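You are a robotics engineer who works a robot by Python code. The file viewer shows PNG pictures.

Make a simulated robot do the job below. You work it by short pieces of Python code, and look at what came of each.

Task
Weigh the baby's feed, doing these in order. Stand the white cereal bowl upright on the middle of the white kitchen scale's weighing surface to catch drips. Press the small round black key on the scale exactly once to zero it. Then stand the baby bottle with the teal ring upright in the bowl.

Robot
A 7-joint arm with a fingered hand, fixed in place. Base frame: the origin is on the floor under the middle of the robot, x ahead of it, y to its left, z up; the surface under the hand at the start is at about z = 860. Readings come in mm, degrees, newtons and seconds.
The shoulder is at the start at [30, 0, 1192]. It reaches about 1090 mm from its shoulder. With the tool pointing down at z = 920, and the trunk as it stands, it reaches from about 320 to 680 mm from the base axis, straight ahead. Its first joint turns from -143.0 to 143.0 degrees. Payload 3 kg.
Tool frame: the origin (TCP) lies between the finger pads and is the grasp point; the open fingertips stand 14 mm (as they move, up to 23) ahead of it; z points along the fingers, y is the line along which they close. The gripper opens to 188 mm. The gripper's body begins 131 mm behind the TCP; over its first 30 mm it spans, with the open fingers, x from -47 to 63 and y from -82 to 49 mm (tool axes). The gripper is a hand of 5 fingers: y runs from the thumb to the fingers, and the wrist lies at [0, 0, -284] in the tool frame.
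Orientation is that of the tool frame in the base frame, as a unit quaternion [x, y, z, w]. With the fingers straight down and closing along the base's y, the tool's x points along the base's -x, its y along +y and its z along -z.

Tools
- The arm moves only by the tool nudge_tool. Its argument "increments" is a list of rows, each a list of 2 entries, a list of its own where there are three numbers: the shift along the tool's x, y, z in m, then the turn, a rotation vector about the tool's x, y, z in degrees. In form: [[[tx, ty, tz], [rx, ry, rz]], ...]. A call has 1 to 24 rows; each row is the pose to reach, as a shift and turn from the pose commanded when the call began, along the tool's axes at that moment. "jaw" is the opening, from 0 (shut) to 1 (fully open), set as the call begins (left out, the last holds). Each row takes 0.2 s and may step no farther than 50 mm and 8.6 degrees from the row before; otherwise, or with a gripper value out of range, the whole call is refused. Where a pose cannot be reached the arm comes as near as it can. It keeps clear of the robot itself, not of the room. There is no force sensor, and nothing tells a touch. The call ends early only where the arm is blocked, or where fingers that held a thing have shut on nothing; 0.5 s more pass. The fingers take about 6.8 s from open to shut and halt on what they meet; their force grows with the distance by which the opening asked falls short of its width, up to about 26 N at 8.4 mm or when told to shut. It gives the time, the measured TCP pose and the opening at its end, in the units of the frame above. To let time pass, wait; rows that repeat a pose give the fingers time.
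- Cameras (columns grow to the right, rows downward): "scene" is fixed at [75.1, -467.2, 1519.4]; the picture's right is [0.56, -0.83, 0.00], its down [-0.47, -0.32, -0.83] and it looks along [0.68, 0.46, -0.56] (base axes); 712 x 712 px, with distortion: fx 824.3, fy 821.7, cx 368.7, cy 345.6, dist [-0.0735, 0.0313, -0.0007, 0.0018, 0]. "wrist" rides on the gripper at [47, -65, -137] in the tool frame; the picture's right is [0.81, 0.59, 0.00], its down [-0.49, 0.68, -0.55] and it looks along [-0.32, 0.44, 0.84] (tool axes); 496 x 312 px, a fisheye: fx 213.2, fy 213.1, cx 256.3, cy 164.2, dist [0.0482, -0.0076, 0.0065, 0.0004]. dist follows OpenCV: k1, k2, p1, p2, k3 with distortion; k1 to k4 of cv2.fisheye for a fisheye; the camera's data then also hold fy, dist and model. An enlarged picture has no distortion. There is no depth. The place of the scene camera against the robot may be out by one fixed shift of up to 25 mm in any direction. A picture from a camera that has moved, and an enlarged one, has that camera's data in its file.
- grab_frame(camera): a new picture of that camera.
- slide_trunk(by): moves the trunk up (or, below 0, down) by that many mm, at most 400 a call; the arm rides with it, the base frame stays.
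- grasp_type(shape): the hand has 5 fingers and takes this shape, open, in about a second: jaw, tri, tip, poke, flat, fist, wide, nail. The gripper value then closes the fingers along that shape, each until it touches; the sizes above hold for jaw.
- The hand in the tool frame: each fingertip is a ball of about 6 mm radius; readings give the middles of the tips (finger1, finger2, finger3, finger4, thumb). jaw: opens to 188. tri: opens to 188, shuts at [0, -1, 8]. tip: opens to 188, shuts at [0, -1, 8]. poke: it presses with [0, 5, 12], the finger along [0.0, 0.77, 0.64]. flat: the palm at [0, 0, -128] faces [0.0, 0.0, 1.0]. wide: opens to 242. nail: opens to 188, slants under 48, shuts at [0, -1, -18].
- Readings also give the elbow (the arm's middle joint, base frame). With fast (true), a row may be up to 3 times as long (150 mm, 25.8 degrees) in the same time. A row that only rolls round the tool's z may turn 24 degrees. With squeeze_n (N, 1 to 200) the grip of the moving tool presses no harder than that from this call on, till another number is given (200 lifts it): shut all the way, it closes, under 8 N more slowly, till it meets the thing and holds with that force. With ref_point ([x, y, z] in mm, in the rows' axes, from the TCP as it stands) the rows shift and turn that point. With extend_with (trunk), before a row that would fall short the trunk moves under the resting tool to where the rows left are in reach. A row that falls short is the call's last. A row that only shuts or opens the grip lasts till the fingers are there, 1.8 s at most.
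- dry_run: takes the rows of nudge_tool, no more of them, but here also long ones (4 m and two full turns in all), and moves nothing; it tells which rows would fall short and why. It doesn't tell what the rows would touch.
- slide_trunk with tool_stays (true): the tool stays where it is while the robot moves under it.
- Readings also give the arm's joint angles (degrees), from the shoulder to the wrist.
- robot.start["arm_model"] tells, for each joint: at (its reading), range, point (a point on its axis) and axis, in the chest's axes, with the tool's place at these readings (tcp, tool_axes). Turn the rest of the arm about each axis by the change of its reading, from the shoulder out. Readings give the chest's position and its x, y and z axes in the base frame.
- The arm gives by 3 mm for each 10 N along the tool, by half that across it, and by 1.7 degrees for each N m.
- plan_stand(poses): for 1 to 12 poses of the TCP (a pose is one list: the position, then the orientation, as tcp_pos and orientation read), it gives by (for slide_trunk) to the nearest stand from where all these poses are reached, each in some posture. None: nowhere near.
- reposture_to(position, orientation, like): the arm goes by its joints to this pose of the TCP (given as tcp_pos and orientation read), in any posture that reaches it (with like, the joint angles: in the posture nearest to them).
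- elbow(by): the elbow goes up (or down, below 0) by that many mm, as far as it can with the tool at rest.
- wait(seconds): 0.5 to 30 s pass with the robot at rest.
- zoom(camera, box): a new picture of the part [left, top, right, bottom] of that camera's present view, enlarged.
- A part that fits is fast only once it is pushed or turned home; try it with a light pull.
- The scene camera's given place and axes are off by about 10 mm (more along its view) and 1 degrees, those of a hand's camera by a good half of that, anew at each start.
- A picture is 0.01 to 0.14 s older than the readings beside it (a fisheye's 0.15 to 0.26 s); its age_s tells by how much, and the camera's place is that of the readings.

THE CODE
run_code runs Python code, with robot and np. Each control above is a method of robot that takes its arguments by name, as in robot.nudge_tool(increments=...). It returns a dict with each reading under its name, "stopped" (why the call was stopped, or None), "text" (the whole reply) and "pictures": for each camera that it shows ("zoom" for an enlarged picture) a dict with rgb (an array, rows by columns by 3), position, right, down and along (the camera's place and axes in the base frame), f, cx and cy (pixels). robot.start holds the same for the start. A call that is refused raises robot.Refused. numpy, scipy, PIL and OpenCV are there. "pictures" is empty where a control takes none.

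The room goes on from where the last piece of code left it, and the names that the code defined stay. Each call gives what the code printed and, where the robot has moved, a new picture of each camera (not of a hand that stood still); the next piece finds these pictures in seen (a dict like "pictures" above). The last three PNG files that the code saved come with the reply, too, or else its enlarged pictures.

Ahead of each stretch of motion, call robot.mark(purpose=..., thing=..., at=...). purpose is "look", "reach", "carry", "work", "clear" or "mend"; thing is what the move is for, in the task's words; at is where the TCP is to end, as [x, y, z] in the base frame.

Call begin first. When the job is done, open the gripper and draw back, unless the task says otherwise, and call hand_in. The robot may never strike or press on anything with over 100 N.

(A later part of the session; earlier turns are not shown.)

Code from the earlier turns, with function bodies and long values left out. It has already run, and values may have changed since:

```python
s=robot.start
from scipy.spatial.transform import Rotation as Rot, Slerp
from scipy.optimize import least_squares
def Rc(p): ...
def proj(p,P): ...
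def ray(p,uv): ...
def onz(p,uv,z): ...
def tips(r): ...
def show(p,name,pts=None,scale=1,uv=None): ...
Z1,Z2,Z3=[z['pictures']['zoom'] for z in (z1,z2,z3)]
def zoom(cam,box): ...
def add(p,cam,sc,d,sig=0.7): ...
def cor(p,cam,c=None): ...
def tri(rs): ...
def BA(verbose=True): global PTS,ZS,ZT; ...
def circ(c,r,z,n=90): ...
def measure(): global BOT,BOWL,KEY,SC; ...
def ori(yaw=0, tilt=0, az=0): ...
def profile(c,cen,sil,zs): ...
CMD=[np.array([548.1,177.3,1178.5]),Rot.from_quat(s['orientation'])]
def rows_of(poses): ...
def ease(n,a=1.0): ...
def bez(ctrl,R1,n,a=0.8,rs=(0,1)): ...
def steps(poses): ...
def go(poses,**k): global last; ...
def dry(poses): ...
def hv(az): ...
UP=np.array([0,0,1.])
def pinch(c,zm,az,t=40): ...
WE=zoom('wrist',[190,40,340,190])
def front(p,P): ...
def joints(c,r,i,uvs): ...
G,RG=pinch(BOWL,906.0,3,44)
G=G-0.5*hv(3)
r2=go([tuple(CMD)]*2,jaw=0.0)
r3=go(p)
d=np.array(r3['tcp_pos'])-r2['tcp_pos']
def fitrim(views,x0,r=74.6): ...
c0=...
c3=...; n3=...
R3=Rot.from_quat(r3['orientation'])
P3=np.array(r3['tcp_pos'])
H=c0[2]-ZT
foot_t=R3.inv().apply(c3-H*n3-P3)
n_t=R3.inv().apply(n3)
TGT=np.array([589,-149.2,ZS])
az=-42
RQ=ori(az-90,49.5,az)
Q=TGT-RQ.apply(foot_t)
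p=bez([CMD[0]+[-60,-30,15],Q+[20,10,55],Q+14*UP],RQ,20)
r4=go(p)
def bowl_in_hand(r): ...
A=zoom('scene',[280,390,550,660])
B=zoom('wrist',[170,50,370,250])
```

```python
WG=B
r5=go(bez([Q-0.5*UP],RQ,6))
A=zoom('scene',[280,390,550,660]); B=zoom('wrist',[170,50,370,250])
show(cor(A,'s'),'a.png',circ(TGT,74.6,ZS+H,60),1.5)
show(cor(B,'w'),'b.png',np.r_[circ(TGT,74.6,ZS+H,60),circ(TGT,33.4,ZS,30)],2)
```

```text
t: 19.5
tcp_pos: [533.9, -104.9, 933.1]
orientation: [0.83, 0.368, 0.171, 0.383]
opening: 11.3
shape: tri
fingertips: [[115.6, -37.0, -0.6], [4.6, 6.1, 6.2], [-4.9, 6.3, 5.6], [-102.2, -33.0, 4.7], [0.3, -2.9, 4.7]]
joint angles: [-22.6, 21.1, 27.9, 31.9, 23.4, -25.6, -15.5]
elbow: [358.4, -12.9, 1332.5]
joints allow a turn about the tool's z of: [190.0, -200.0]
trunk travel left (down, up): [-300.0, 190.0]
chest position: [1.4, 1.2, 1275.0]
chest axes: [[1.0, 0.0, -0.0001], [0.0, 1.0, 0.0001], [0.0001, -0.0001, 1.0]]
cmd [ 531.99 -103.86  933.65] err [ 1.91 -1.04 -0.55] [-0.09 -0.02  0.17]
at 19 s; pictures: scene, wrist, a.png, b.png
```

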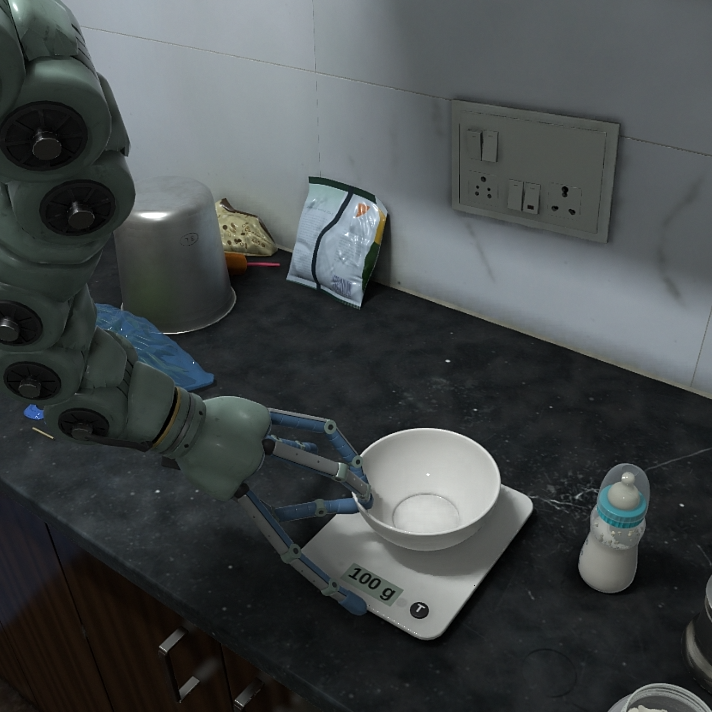

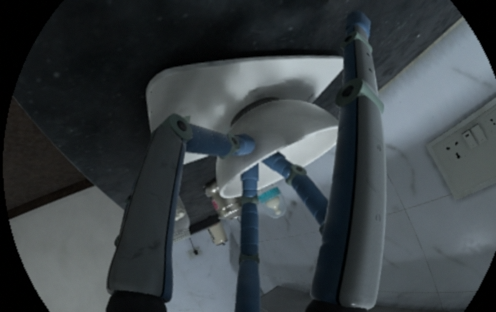

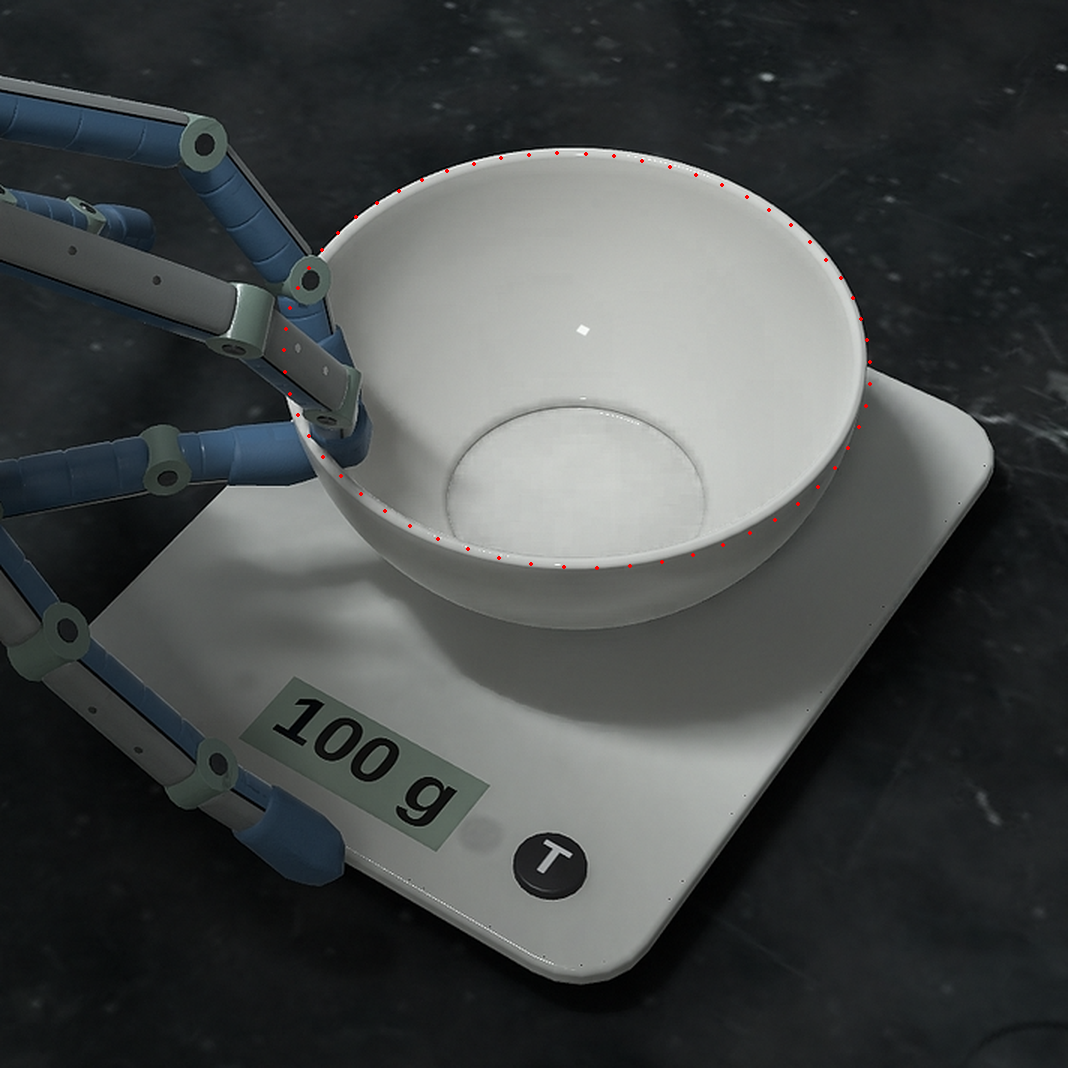

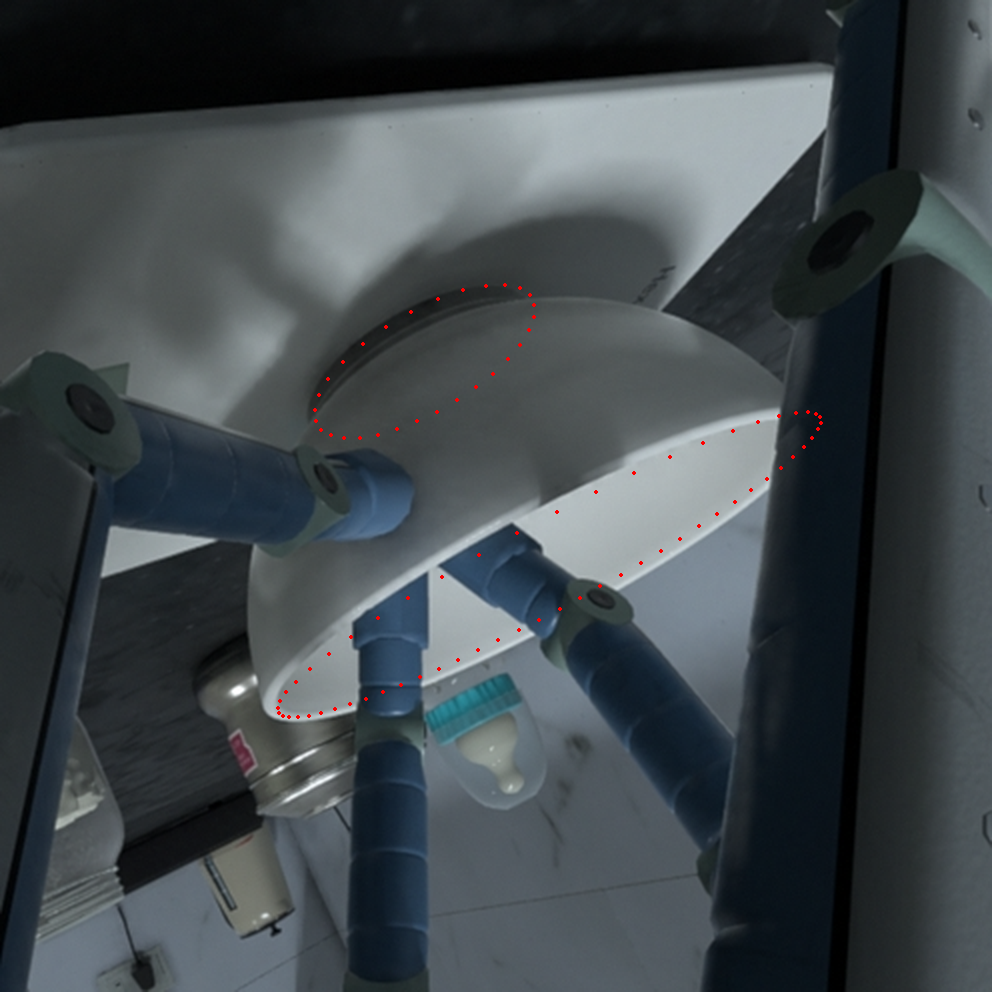

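```python
HK=np.array([488,-206,1005.]); RK=ori(-132,8,30)
p=bez([CMD[0]+60*UP-35*hv(az),np.array([490,-110,1020.]),HK],RK,16,rs=(0.1,1)); print(steps(p)); dry(p)
robot.mark(purpose='clear',thing='white cereal bowl',at=HK.round().tolist())
r6=go([tuple(CMD)],jaw=0.23)
print(tips(r6))
```

```text
(np.float64(15.11412401112845), np.float64(4.607230264074962))
every row is in reach
fingertips at the last pose, as now bent (base frame): [[536.0, -96.0, 1019.0], [497.0, -206.0, 1000.0], [490.0, -213.0, 999.0], [396.0, -258.0, 985.0], [486.0, -203.0, 1001.0]]
t: 21.3
tcp_pos: [534.0, -104.8, 933.1]
orientation: [0.83, 0.368, 0.171, 0.383]
opening: 43.8
shape: tri
fingertips: [[137.7, -44.4, -18.1], [16.0, 22.0, 7.2], [-16.1, 22.8, 7.1], [-138.6, -45.9, -17.5], [-0.2, -27.6, 7.9]]
joint angles: [-22.6, 21.1, 27.9, 31.9, 23.4, -25.6, -15.5]
elbow: [358.4, -12.9, 1332.5]
joints allow a turn about the tool's z of: [190.0, -200.0]
trunk travel left (down, up): [-300.0, 190.0]
chest position: [1.3, 1.3, 1275.0]
chest axes: [[1.0, 0.0, 0.0], [0.0, 1.0, 0.0], [0.0, 0.0, 1.0]]
cmd [ 531.99 -103.86  933.65] err [ 2.01 -0.94 -0.55] [-0.09 -0.02  0.17]
[[ 594.82   25.91  911.3 ]
 [ 559.36 -106.19  945.22]
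 [ 538.16 -130.3   945.83]
 [ 409.11 -178.67  909.22]
 [ 525.09  -96.94  906.96]]
at 21 s; pictures: scene, wrist
```

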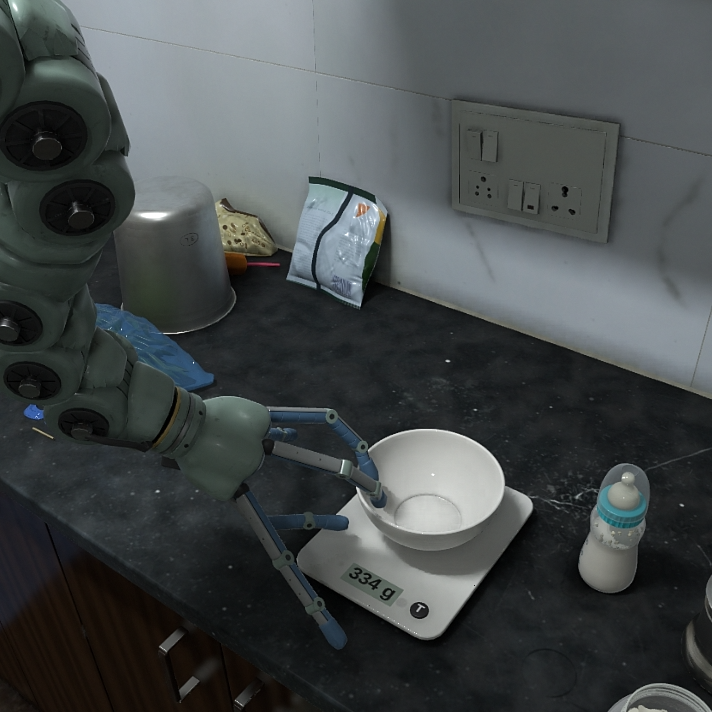

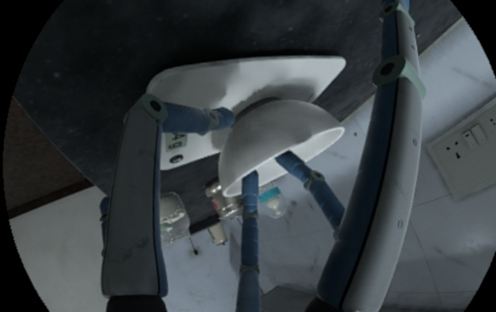

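```python
r7=go(p)
robot.mark(purpose='reach',thing='small round black key',at=[492,-201,910])
r8=robot.grasp_type(shape='poke'); print(r8['text']); print(tips(r8))
```

```text
t: 25.4
tcp_pos: [488.3, -206.2, 1005.0]
orientation: [0.911, 0.406, 0.068, -0.007]
opening: 43.3
shape: tri
fingertips: [[137.7, -44.4, -18.1], [16.0, 22.0, 7.2], [-16.1, 22.8, 7.1], [-138.6, -45.9, -17.5], [-0.2, -27.6, 7.9]]
joint angles: [-4.2, 14.6, 32.6, 18.5, 133.6, -16.3, -156.0]
elbow: [301.1, -196.3, 1459.0]
joints allow a turn about the tool's z of: [320.0, -10.0]
trunk travel left (down, up): [-300.0, 190.0]
chest position: [1.4, 1.3, 1275.5]
chest axes: [[1.0, 0.0, -0.0001], [0.0, 1.0, 0.0], [0.0001, 0.0, 1.0]]
cmd [ 488. -206. 1005.] err [ 0.3 -0.2  0. ] [ 0.04 -0.15 -0.04]
t: 27.0
tcp_pos: [487.9, -206.3, 1005.2]
orientation: [0.912, 0.404, 0.07, -0.006]
opening: 0.2
shape: poke
fingertips: [[13.2, -3.7, -45.9], [9.9, 12.4, -48.3], [-8.2, 9.9, -47.4], [-14.0, -5.4, -49.2], [-0.2, 4.5, 7.0]]
joint angles: [-4.1, 14.5, 32.5, 18.6, 133.3, -16.2, -155.7]
elbow: [303.0, -196.0, 1455.9]
trunk travel left (down, up): [-300.0, 190.0]
chest position: [1.3, 1.3, 1275.5]
chest axes: [[1.0, 0.0, 0.0], [0.0, 1.0, 0.0], [0.0, 0.0, 1.0]]
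[[ 488.29 -197.19 1052.23]
 [ 497.69 -210.62 1054.9 ]
 [ 483.94 -222.2  1051.5 ]
 [ 468.58 -216.29 1051.81]
 [ 491.95 -209.01  998.45]]
at 27 s; pictures: scene, wrist
```

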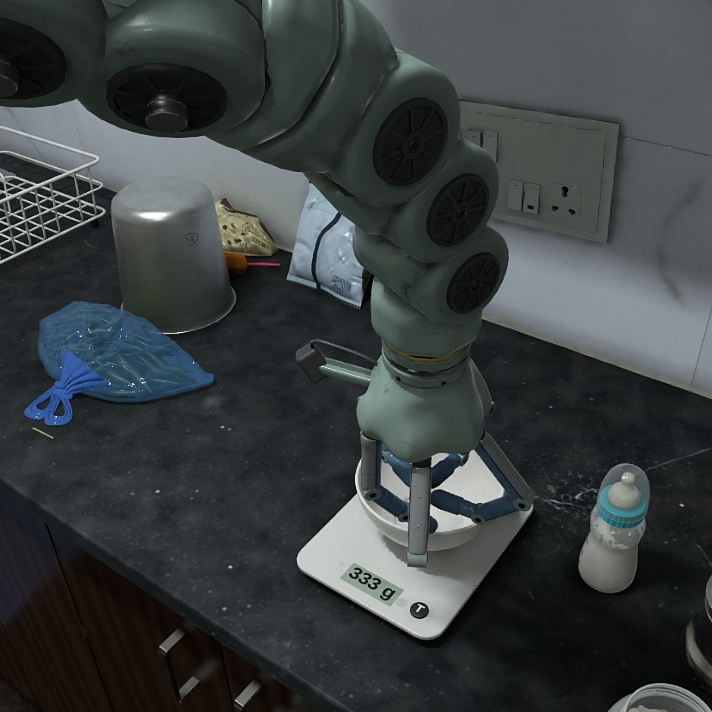

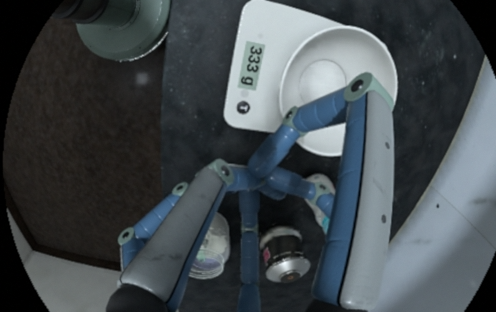

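```python
SD=zoom('scene',[330,410,560,640]); WH=zoom('wrist',[210,30,300,135]); WI=zoom('wrist',[270,20,410,170])
show(cor(SD,'s'),'a.png',tips(r8),1.5)
known=np.array(list(PTS.values()))
q=cor(WH,'w');show(q,'b.png',front(q,np.r_[known,[KEY]]),2)
q=cor(WI,'w');show(q,'c.png',circ(TGT,74.6,ZS+H,60),2)
```

```text
at 27 s; pictures: a.png, b.png, c.png
```

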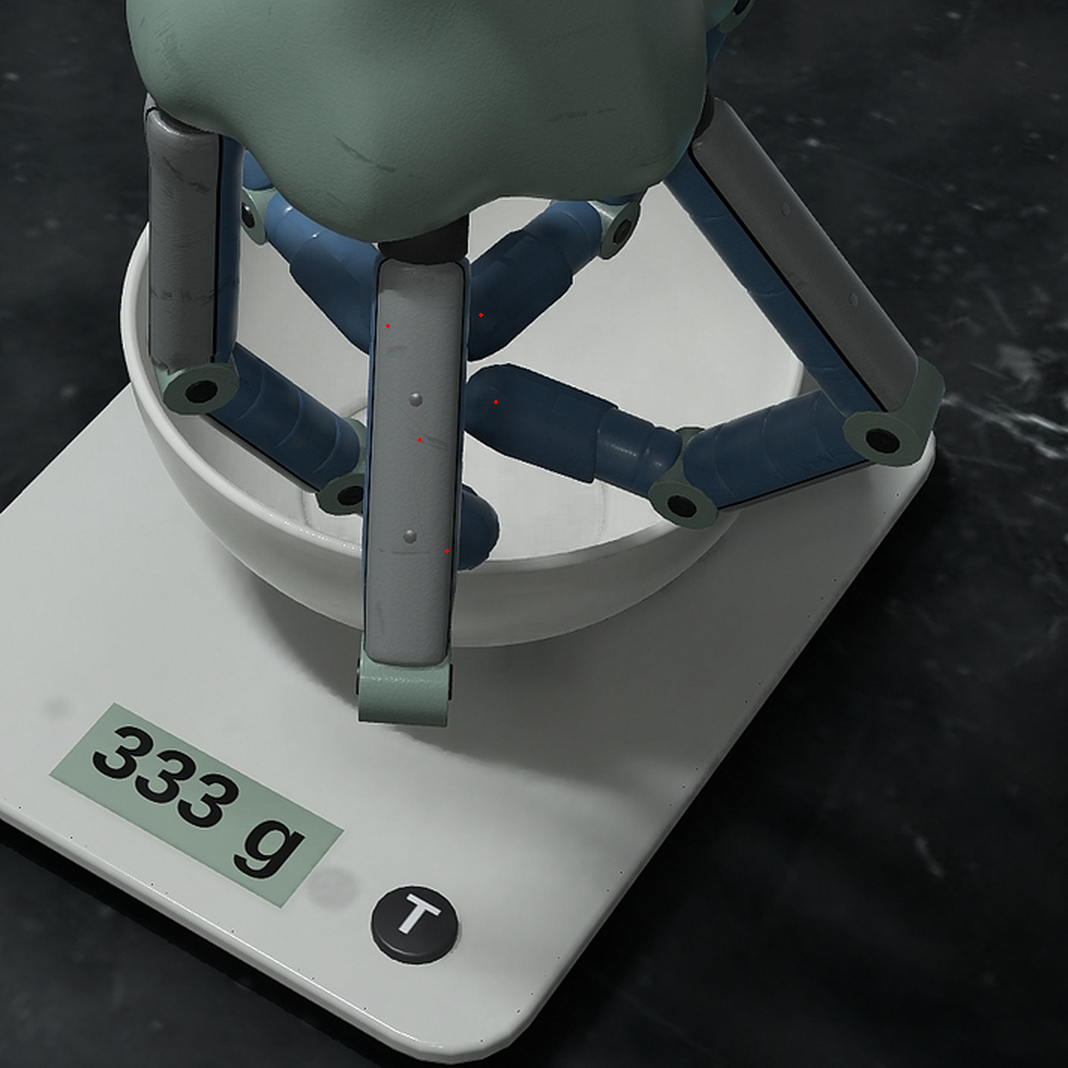

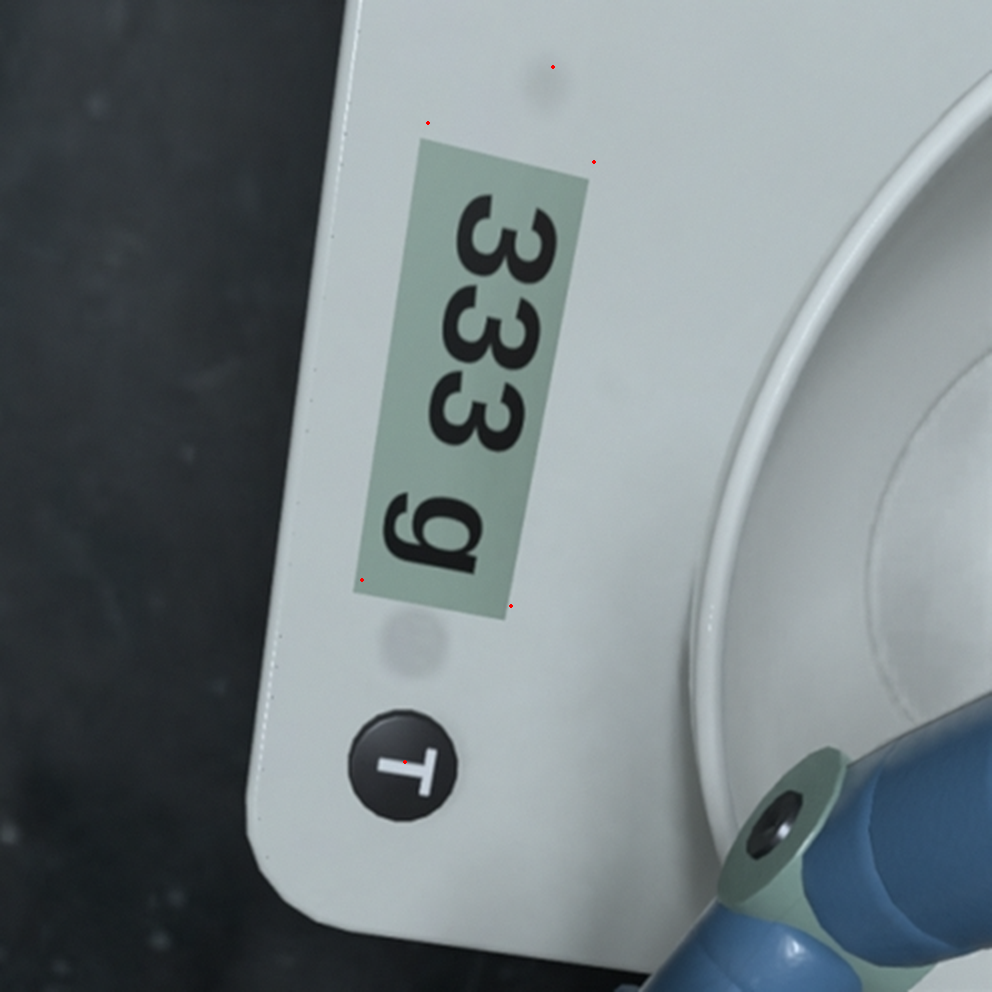

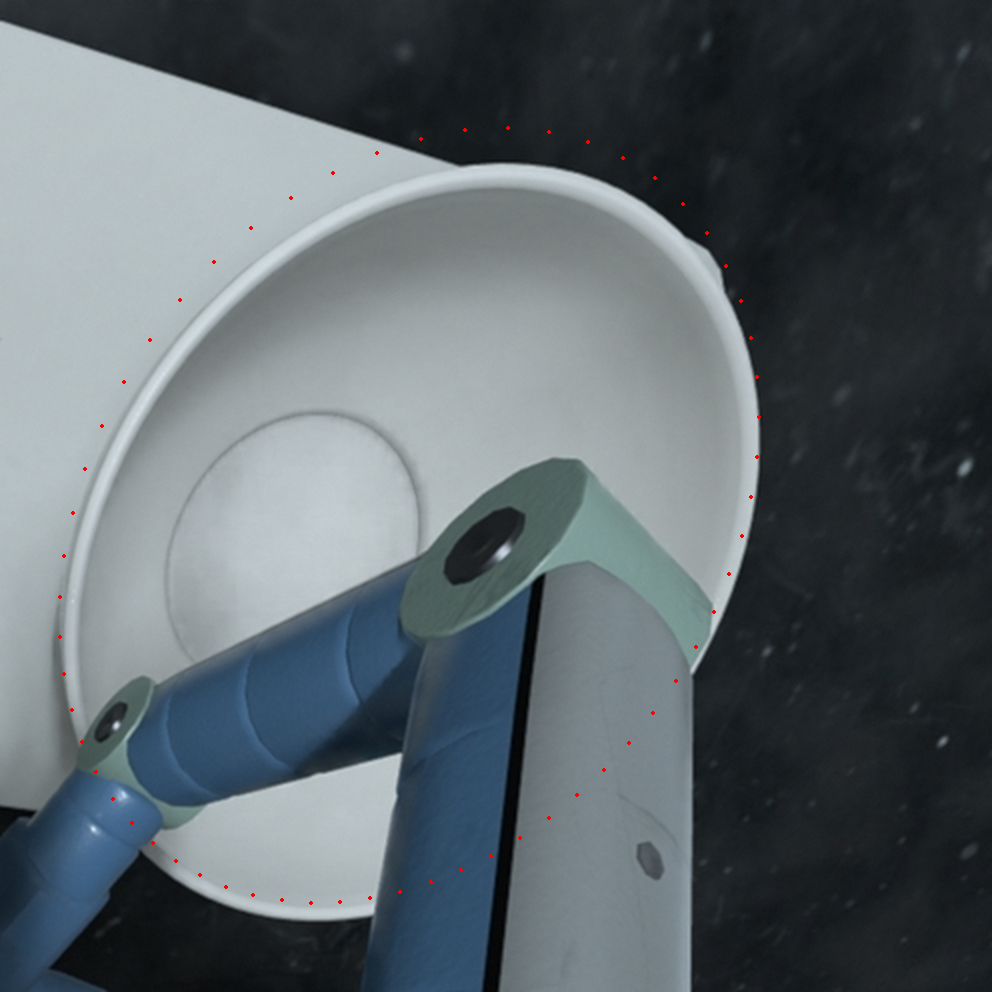

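```python
add(WH,'w',2,dict(sA=(589,180),sB=(505,620),sC=(353,592),sD=(421,138),s2=(546,84),kT=(378,764),kU=(428,772),s3=(413,641)),1.5)
add(SD,'s',1.5,dict(kT=(402,930),kU=(424,904),s3=(334,887)),1.0)
BA(False); print({k:PTS[k] for k in('kT','kU','sA','sB','sC','sD')})
KZ=(PTS['kT'][2]+PTS['kU'][2])/2
print(onz(cor(WH,'w'),[(403/2,766/2)],KZ),onz(cor(SD,'s'),[(416/1.5,921/1.5)],KZ))
KEY=onz(cor(WH,'w'),[(403/2,766/2)],KZ)[0]
cB,nB=fitrim([(cor(WI,'w'),np.array([(500,163),(600,180),(680,233),(740,330),(760,440),(740,560),(700,660),(330,920),(230,904),(160,862),(64,630),(85,505),(150,375),(260,255),(370,190)])/2),(cor(SD,'s'),np.array([(120,315),(130,255),(148,222)])/1.5)],[589,-152,948,0,0])
rr=dict(r8); rr['fingertips']=s['fingertips']
joints(cor(SD,'s'),rr,2,np.array([(895,412),(692,473),(496,402)])/1.5)
joints(cor(SD,'s'),rr,4,np.array([(203,362),(350,462),(455,535)])/1.5)
def capsules(P,R):
    out=[]
    for a in (-18,54,126,198):
        e=hv(a); J=[e*r+UP*z for r,z in ((38,-130),(86,-76),(47,-42),(14,-47))]
        for A_,B_ in zip(J,J[1:]): out+=list(np.linspace(A_,B_,12))
    return R.apply(np.array(out))+P
rim=circ(cB,72.4,cB[2],360)
for yaw in (-132,-120):
  for t in (8,15,20,25):
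    R=ori(yaw,t,28); P=KEY+[0,0,6-4]-R.apply([0,4.5,7]); C=capsules(P,R)
    print(yaw,t,np.linalg.norm(C[:,None]-rim[None],axis=2).min()-2.2-9)
```

```text
[ -9.85 -10.23   1.23   0.7    1.54   0.2    4.91   4.44 -10.54   0.03  -0.32  -0.17 862.55 881.03]
[1.72 1.83 1.18 0.1  0.12 0.06 0.54 0.56 0.67 0.08 0.09 0.08 0.74 0.74]
rms 0.31554794316846857 []
fix [ 1.7  -0.2   2.03  1.06  1.32  0.98  0.75  1.12  0.02  0.21 -0.17  0.   -0.39 -0.32 -1.94 -0.95  0.   -0.15  0.94  0.37  0.47  0.77 -0.67  1.01]
{'kT': array([ 490.1 , -204.55,  884.42]), 'kU': array([ 498.32, -204.62,  883.94]), 'sA': array([ 505.77, -119.92,  881.16]), 'sB': array([ 506.32, -179.7 ,  880.99]), 'sC': array([ 482.81, -180.02,  880.89]), 'sD': array([ 482.22, -120.22,  881.13])}
[[ 494.28 -204.38  884.18]] [[ 493.68 -205.67  884.18]]
rim centre [ 591.63 -152.74  948.67] normal [-0.6   0.25 57.3 ] res [ 0.16  0.35  0.28  0.17  0.32 -0.29 -0.29  0.25  0.2  -0.17  0.11  0.21 -0.08  0.04  0.11 -0.33 -0.06 -0.47]
2 [[82.4, -78.6], [50.0, -44.3], [14.1, -45.8]] [[495.0, -292.0, 1080.0], [493.0, -258.0, 1047.0], [485.0, -223.0, 1050.0]]
4 [[38.9, -62.1], [12.8, -24.8], [-7.3, 4.6]] [[452.0, -184.0, 1065.0], [475.0, -199.0, 1029.0], [494.0, -211.0, 1001.0]]
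-132 8 -5.654927268512967
-132 15 2.931655721249168
-132 20 8.941034044770241
-132 25 14.832456523585435
-120 8 -10.005031671170869
-120 15 -2.9339159351777395
-120 20 3.3219921219529454
-120 25 9.581117470066175
at 27 s; pictures: none, as the robot has not moved
```

```python
KEY=np.array([494.1,-204.7,884.2]); TH=np.array([-0.2,4.6,7.0])
_K=KEY.copy(); measure(); KEY=_K
for yaw,t,a in ((-132,27,28),(-132,27,10),(-125,27,20)):
    R=ori(yaw,t,a); P=KEY+[0,0,6]-R.apply(TH); C=capsules(P-4*UP,R)
    print(yaw,t,a,P,np.linalg.norm(C[:,None]-rim[None],axis=2).min()-11.2,C[:,2].min()-9)
    p=bez([P+[-8,-4,70],P+12*UP],R,12,rs=(0,.7))
    RB=ori(-117,14,-27)
    dry(p+[(P-5*UP,R),(P+60*UP,R),(np.array([560,-260,1070.]),RB),(np.array([625,-316,1040.]),RB),(np.array([647,-327,930.]),RB),(np.array([647,-327,1040.]),RB),(np.array([590,-152,1040.]),ori(-105,14,-15)),(np.array([590,-152,955.]),ori(-105,14,-15))])
WJ=zoom('wrist',[170,160,350,310]); show(cor(WJ,'w'),'c.png',np.r_[circ(BOT,BOT[3],BOT[2],30),circ(BOT,BOT[4],ZT+3,30)],2)
SE=zoom('scene',[500,440,712,712]); show(cor(SE,'s'),'a.png',None,1.5)
show(cor(WG,'w'),'b.png',np.r_[circ(BOT,BOT[3],BOT[2],30),circ(BOT,BOT[6],BOT[5],12)],2.5)
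```

```text
bowl [825.96  39.97 930.41  74.79  33.43] [-0.34  0.16  0.87  0.84  0.06 -0.22 -0.05  0.83  0.47 -1.63 -0.99 -0.21  0.54 -0.31  0.12 -0.14]
{'left': array([[669.5 , -65.75, 881.03],
       [490.18, -66.69, 881.03]]), 'far': array([[ 688.68,  -85.31,  881.03],
       [ 688.6 , -215.54,  881.03]]), 'right': array([[ 669.1 , -233.71,  881.03],
       [ 485.87, -234.8 ,  881.03]]), 'near': array([[ 470.18,  -83.06,  881.03],
       [ 469.33, -219.32,  881.03]])}
key [ 493.83 -205.45  884.03] [[ 489.88 -197.34  881.03]
 [ 499.58 -212.35  881.03]
 [ 486.5  -210.    881.03]]
bottle [ 648.83 -328.07  969.21   21.92   24.65 1007.81    7.56] [-0.76 -0.23 -0.19  1.4  -0.83  0.21  0.4  -0.24  0.31  0.12 -0.19 -0.39  0.16  0.07  0.15]
-132 27 28 [ 488.14 -202.89  895.81] 17.387533330424933 898.9058268424059
would fall short: row 7, 8, 9, 10, 11, 12, 13, 14, 16, 17, 18, 19 (row 7: joint 3, 7 at its end (1 is at the shoulder); short by 6.0 mm and 2.0 degrees; another posture of the arm reaches the last pose; with extend_with the robot looks for a place from which the rows are in reach)
fingertips at the last pose, as now bent (base frame): [[579.0, -135.0, 999.0], [592.0, -143.0, 1005.0], [586.0, -159.0, 1003.0], [570.0, -161.0, 1001.0], [596.0, -153.0, 950.0]]
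-132 27 10 [ 487.97 -201.97  895.22] 15.246403307696205 899.5944074863986
would fall short: row 16, 17, 18, 19 (row 16: joint 7 at its end (1 is at the shoulder); short by 77.0 mm and 0.0 degrees; another posture of the arm reaches the last pose; with extend_with the robot looks for a place from which the rows are in reach)
fingertips at the last pose, as now bent (base frame): [[579.0, -135.0, 999.0], [592.0, -143.0, 1005.0], [586.0, -159.0, 1003.0], [570.0, -161.0, 1001.0], [596.0, -153.0, 950.0]]
-125 27 20 [ 487.71 -202.89  895.31] 13.656589241725207 899.3306612897626
would fall short: row 9, 10, 11, 12, 13, 14, 16, 17, 18, 19 (row 9: joint 3, 7 at its end (1 is at the shoulder); short by 12.0 mm and 1.0 degrees; another posture of the arm reaches the last pose; with extend_with the robot looks for a place from which the rows are in reach)
fingertips at the last pose, as now bent (base frame): [[579.0, -135.0, 999.0], [592.0, -143.0, 1005.0], [586.0, -159.0, 1003.0], [570.0, -161.0, 1001.0], [596.0, -153.0, 950.0]]
at 27 s; pictures: scene, wrist, c.png, a.png, b.png
```

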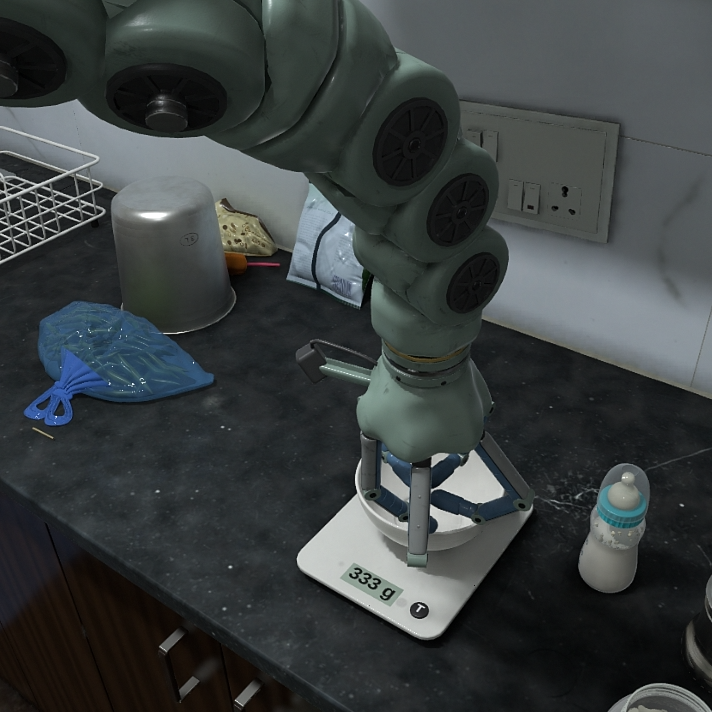

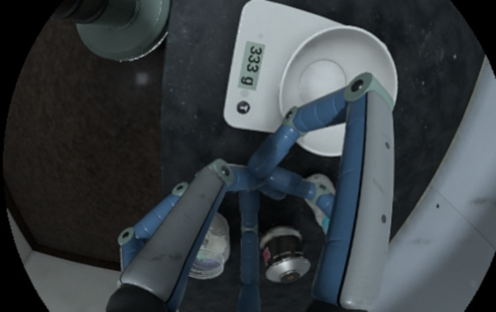

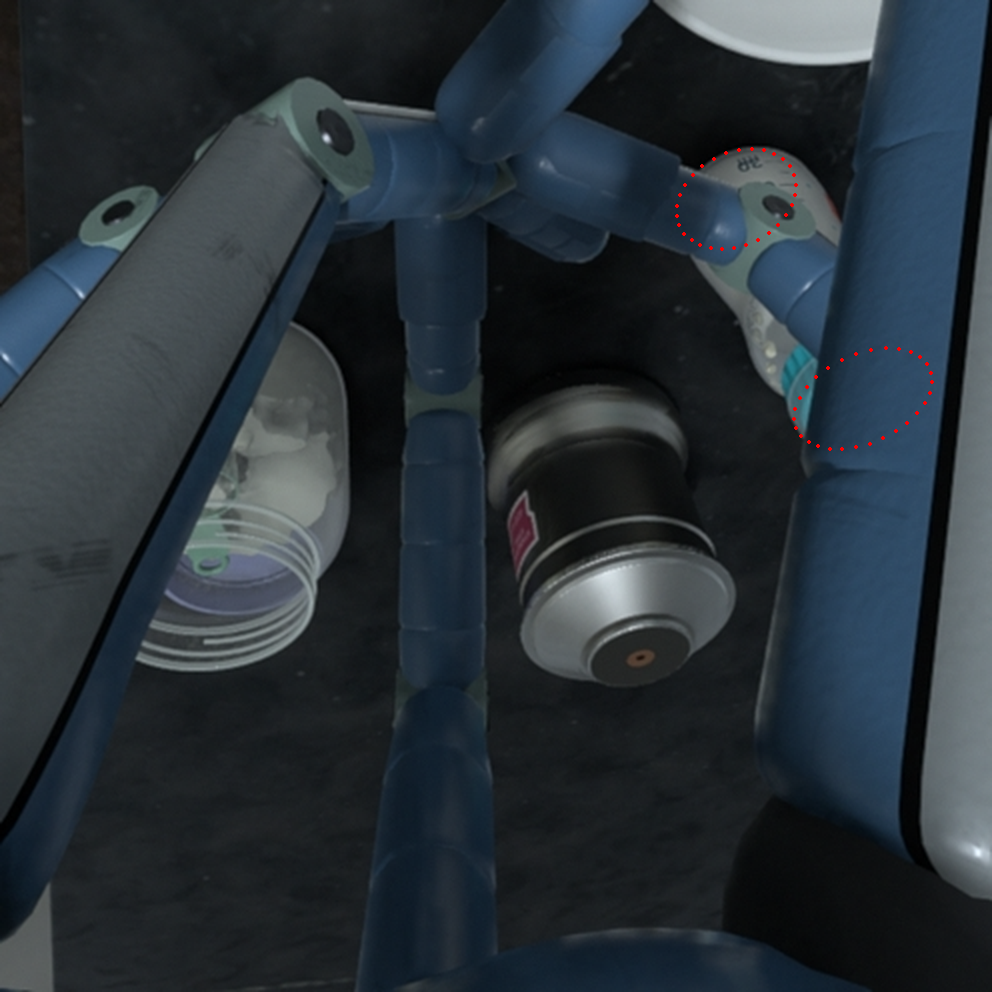

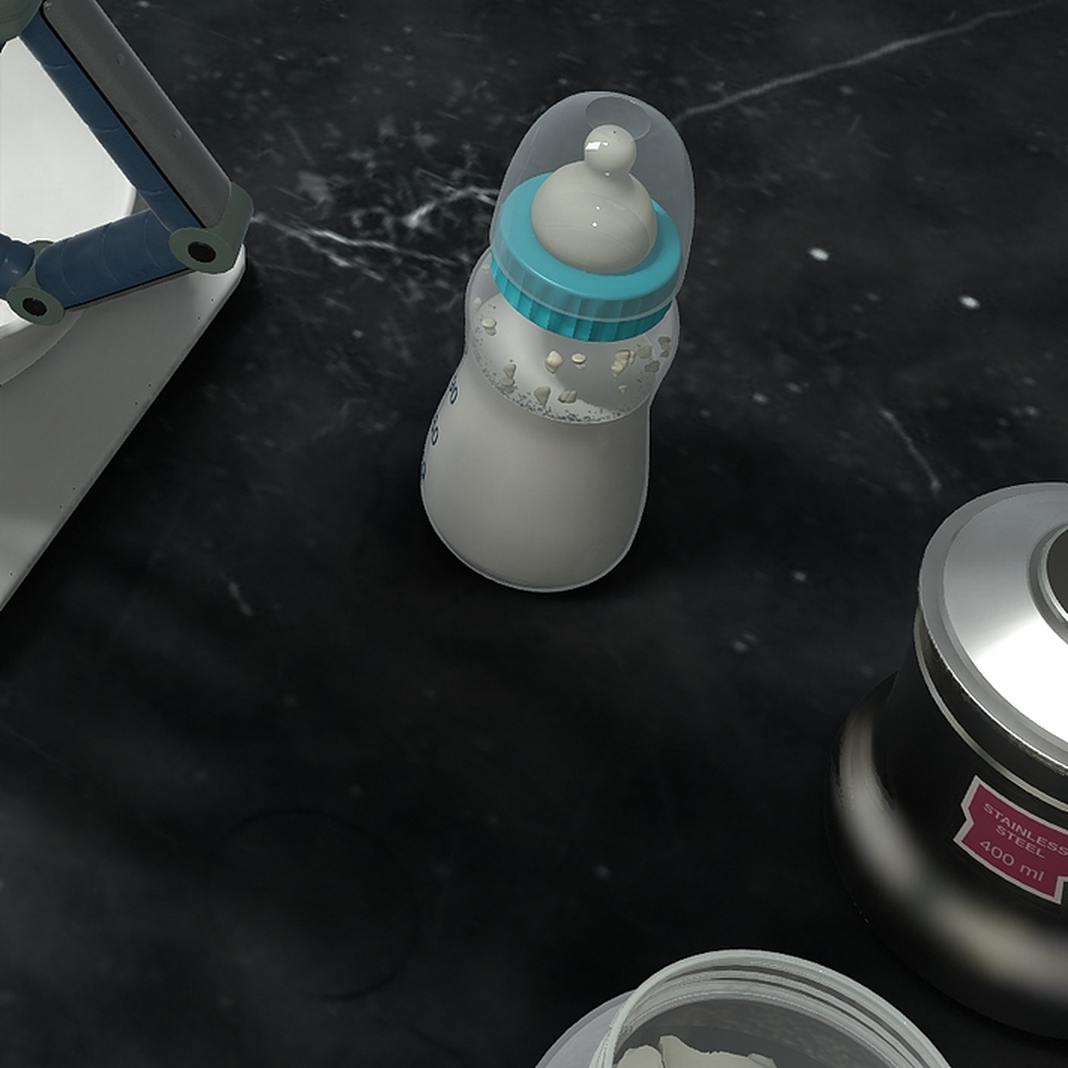

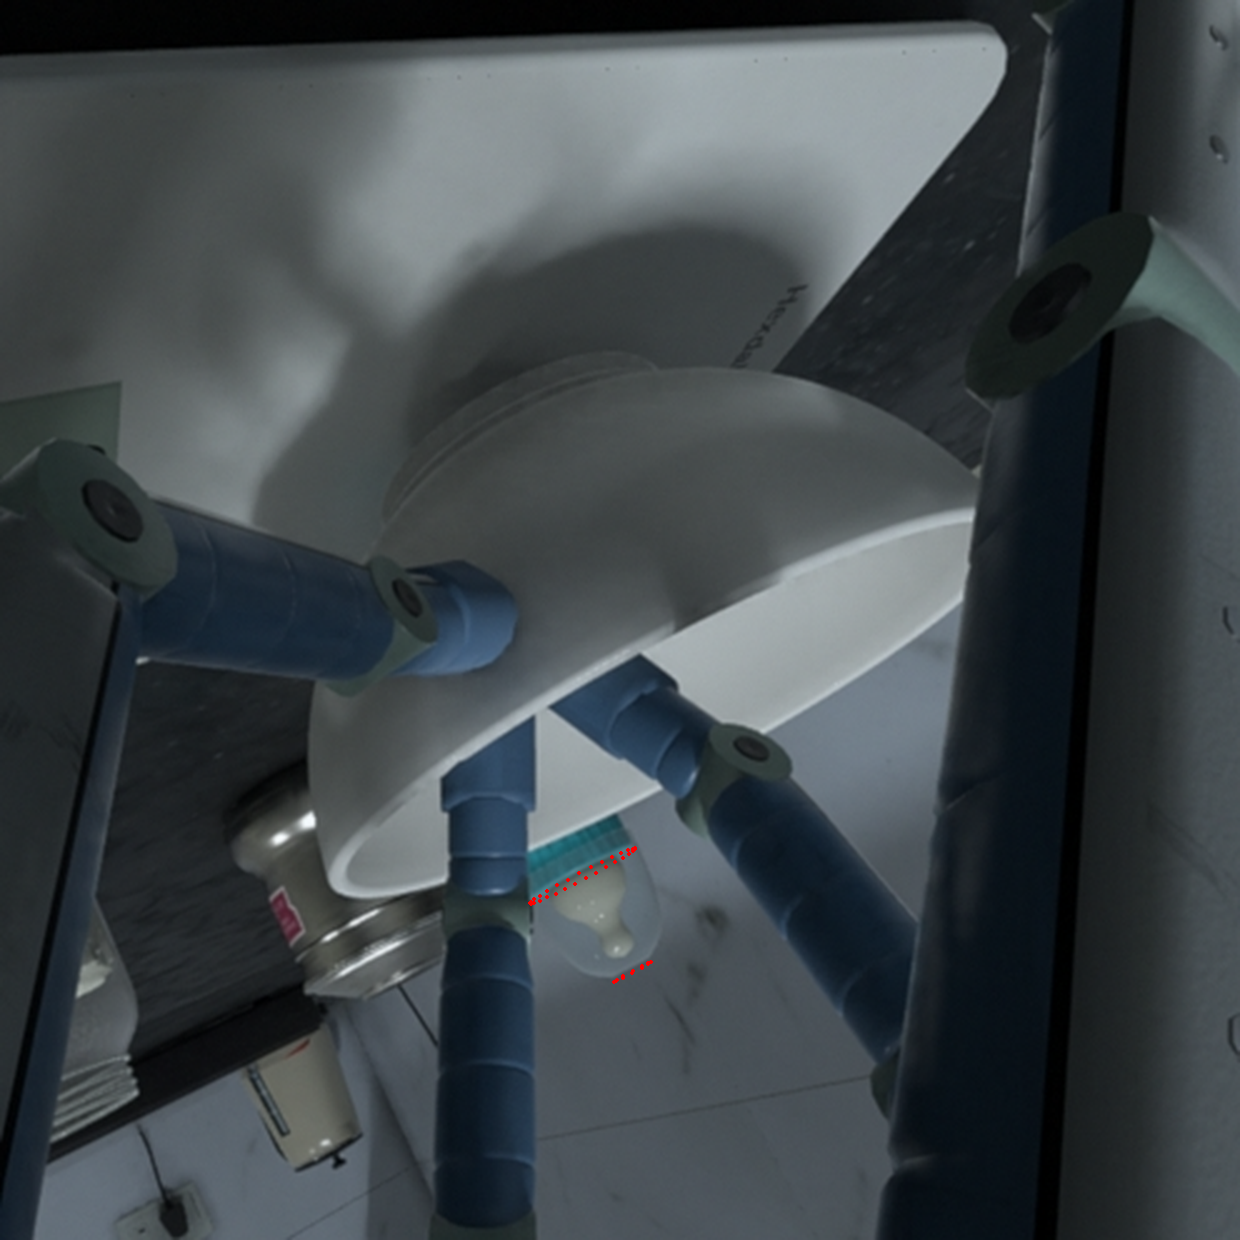

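```python
def dry(poses):
    t=robot.dry_run(increments=rows_of(poses))['text']; print(t.split('\n')[0]); return t
for yaw,t,a,yb in ((-138,28,0,-153),(-138,28,0,-189),(-138,30,-10,-153),(-138,30,-10,-189)):
    R=ori(yaw,t,a); P=KEY+[0,0,6]-R.apply(TH); C=capsules(P-4*UP,R)
    print(yaw,t,a,yb,P,np.linalg.norm(C[:,None]-rim[None],axis=2).min()-11.2,C[:,2].min()-9)
    p=bez([P+[-8,-4,70],P+12*UP],R,12,rs=(0,.7))
    for tb in (10,14):
        RB=ori(yb,tb,-27)
        dry(p+[(P-5*UP,R),(P+60*UP,R),(np.array([560,-260,1070.]),RB),(np.array([635,-321,1040.]),RB),(np.array([647,-327,930.]),RB),(np.array([647,-327,1040.]),RB),(np.array([590,-152,1040.]),ori(yb+12,tb,-15)),(np.array([590,-152,955.]),ori(yb+12,tb,-15))])
q=cor(WJ,'w'); c=cor(SE,'s')
print('steel base',onz(q,np.array([(590,372),(500,420),(680,410)])/2,ZT),onz(c,np.array([(830,800),(900,960),(1060,1035)])/1.5,ZT))
for z in (950,970,990): print(z,onz(q,np.array([(520,635),(735,595),(630,550)])/2,z).round().tolist(),onz(c,np.array([(920,590),(1050,483),(1000,725)])/1.5,z).round().tolist())
print('plastic',onz(c,np.array([(740,950),(610,1040),(940,1050)])/1.5,980),onz(q,np.array([(240,503),(318,600),(200,670)])/2,980))
c3=cor(Z3,'s')
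L=np.array([(388,430),(377,465),(373,500),(374,535),(376,565),(362,595),(345,630),(328,670),(315,705),(306,745),(303,785)])/1.5
Rr=np.array([(713,488),(720,520),(717,560),(704,595),(685,625),(674,655),(672,700),(670,750),(664,800),(652,845)])/1.5
print(np.c_[profile(c3,BOT[:2],L,np.arange(955,865,-5)),profile(c3,BOT[:2],Rr,np.arange(955,865,-5))[:,1]])
```

```text
-138 28 0 -153 [ 488.23 -201.15  895.01] 17.01021729030304 898.9316454390754
every row is in reach
every row is in reach
-138 28 0 -189 [ 488.23 -201.15  895.01] 17.01021729030304 898.9316454390754
would fall short: row 16, 17, 18, 19 (row 16: joint 5 at its end (1 is at the shoulder); short by 52.0 mm and 0.0 degrees; another posture of the arm reaches the last pose; with extend_with the robot looks for a place from which the rows are in reach)
every row is in reach
-138 30 -10 -153 [ 488.19 -200.62  894.51] 15.650191557675228 898.4020032446311
every row is in reach
every row is in reach
-138 30 -10 -189 [ 488.19 -200.62  894.51] 15.650191557675228 898.4020032446311
every row is in reach
every row is in reach
steel base [[ 615.82 -428.96  862.55]
 [ 581.41 -461.2   862.55]
 [ 666.63 -450.66  862.55]] [[ 612.19 -420.87  862.55]
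 [ 579.62 -447.48  862.55]
 [ 581.71 -482.43  862.55]]
950 [[579.0, -481.0, 950.0], [661.0, -457.0, 950.0], [609.0, -429.0, 950.0]] [[606.0, -425.0, 950.0], [653.0, -440.0, 950.0], [580.0, -449.0, 950.0]]
970 [[567.0, -447.0, 970.0], [641.0, -425.0, 970.0], [594.0, -400.0, 970.0]] [[588.0, -426.0, 970.0], [633.0, -440.0, 970.0], [563.0, -449.0, 970.0]]
990 [[555.0, -413.0, 990.0], [621.0, -394.0, 990.0], [579.0, -371.0, 990.0]] [[569.0, -427.0, 990.0], [613.0, -441.0, 990.0], [545.0, -450.0, 990.0]]
plastic [[ 475.2  -423.46  980.  ]
 [ 443.56 -410.03  980.  ]
 [ 476.51 -460.41  980.  ]] [[ 465.84 -365.64  980.  ]
 [ 492.61 -409.86  980.  ]
 [ 460.4  -445.28  980.  ]]
[[955.    25.54  22.99]
 [950.    24.81  23.62]
 [945.    25.09  25.29]
 [940.    25.36  26.15]
 [935.    24.93  25.68]
 [930.    24.03  24.46]
 [925.    23.12  24.05]
 [920.    22.47  23.66]
 [915.    22.84  23.83]
 [910.    23.69  24.95]
 [905.    24.54  25.23]
 [900.    25.28  26.32]
 [895.    26.27  26.7 ]
 [890.    26.6   27.56]
 [885.    27.32  27.63]
 [880.    27.65  27.85]
 [875.    27.46  27.59]
 [870.    26.99  28.06]]
at 27 s; pictures: scene, wrist
```

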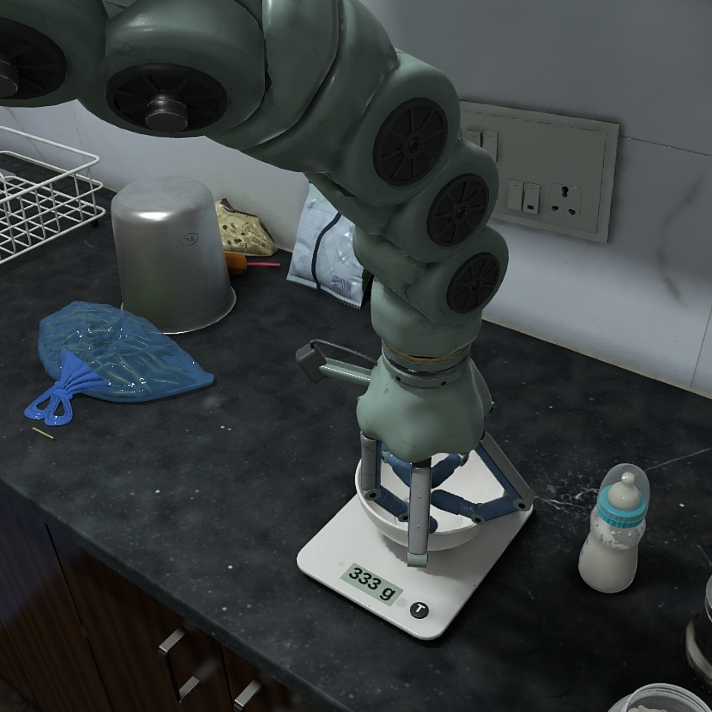

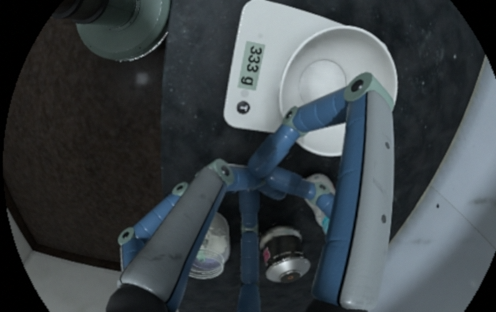

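```python
RK=ori(-138,30,-10); PK=KEY+[0,0,6]-RK.apply(TH)
robot.mark(purpose='reach',thing='small round black key',at=(PK+10*UP).round().tolist())
r9=go(bez([PK+[-8,-4,70],PK+10*UP],RK,12,rs=(0,.7))); print(tips(r9))
A=zoom('scene',[350,540,470,660]); B=zoom('wrist',[220,130,320,230])
show(cor(A,'s'),'a.png',np.r_[tips(r9),[KEY]],1.5)
show(cor(B,'w'),'b.png',np.r_[tips(r9),[KEY],[np.r_[tips(r9)[4,:2],KEY[2]]]],2)
```

```text
t: 30.1
tcp_pos: [487.9, -201.3, 904.3]
orientation: [0.902, 0.346, 0.22, 0.133]
opening: 0.2
shape: poke
fingertips: [[15.6, -4.5, -50.1], [9.2, 13.1, -51.3], [-9.2, 13.2, -51.1], [-14.4, -6.0, -50.9], [0.3, 0.2, 8.2]]
joint angles: [36.8, 19.5, -18.0, 31.4, 160.3, 13.9, -114.0]
elbow: [352.0, -117.6, 1378.9]
joints allow a turn about the tool's z of: [330.0, -80.0]
trunk travel left (down, up): [-300.0, 190.0]
chest position: [0.8, -0.3, 1279.0]
chest axes: [[1.0, 0.0, 0.0], [0.0, 1.0, -0.0001], [0.0, 0.0001, 1.0]]
cmd [ 488.19 -200.62  904.51] err [-0.29 -0.68 -0.21] [ 0.1  -0.19  0.  ]
[[ 471.2  -182.98  950.77]
 [ 476.32 -200.01  956.76]
 [ 464.27 -212.67  951.02]
 [ 450.05 -202.32  941.72]
 [ 492.22 -201.96  897.35]]
at 30 s; pictures: scene, wrist, a.png, b.png
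```

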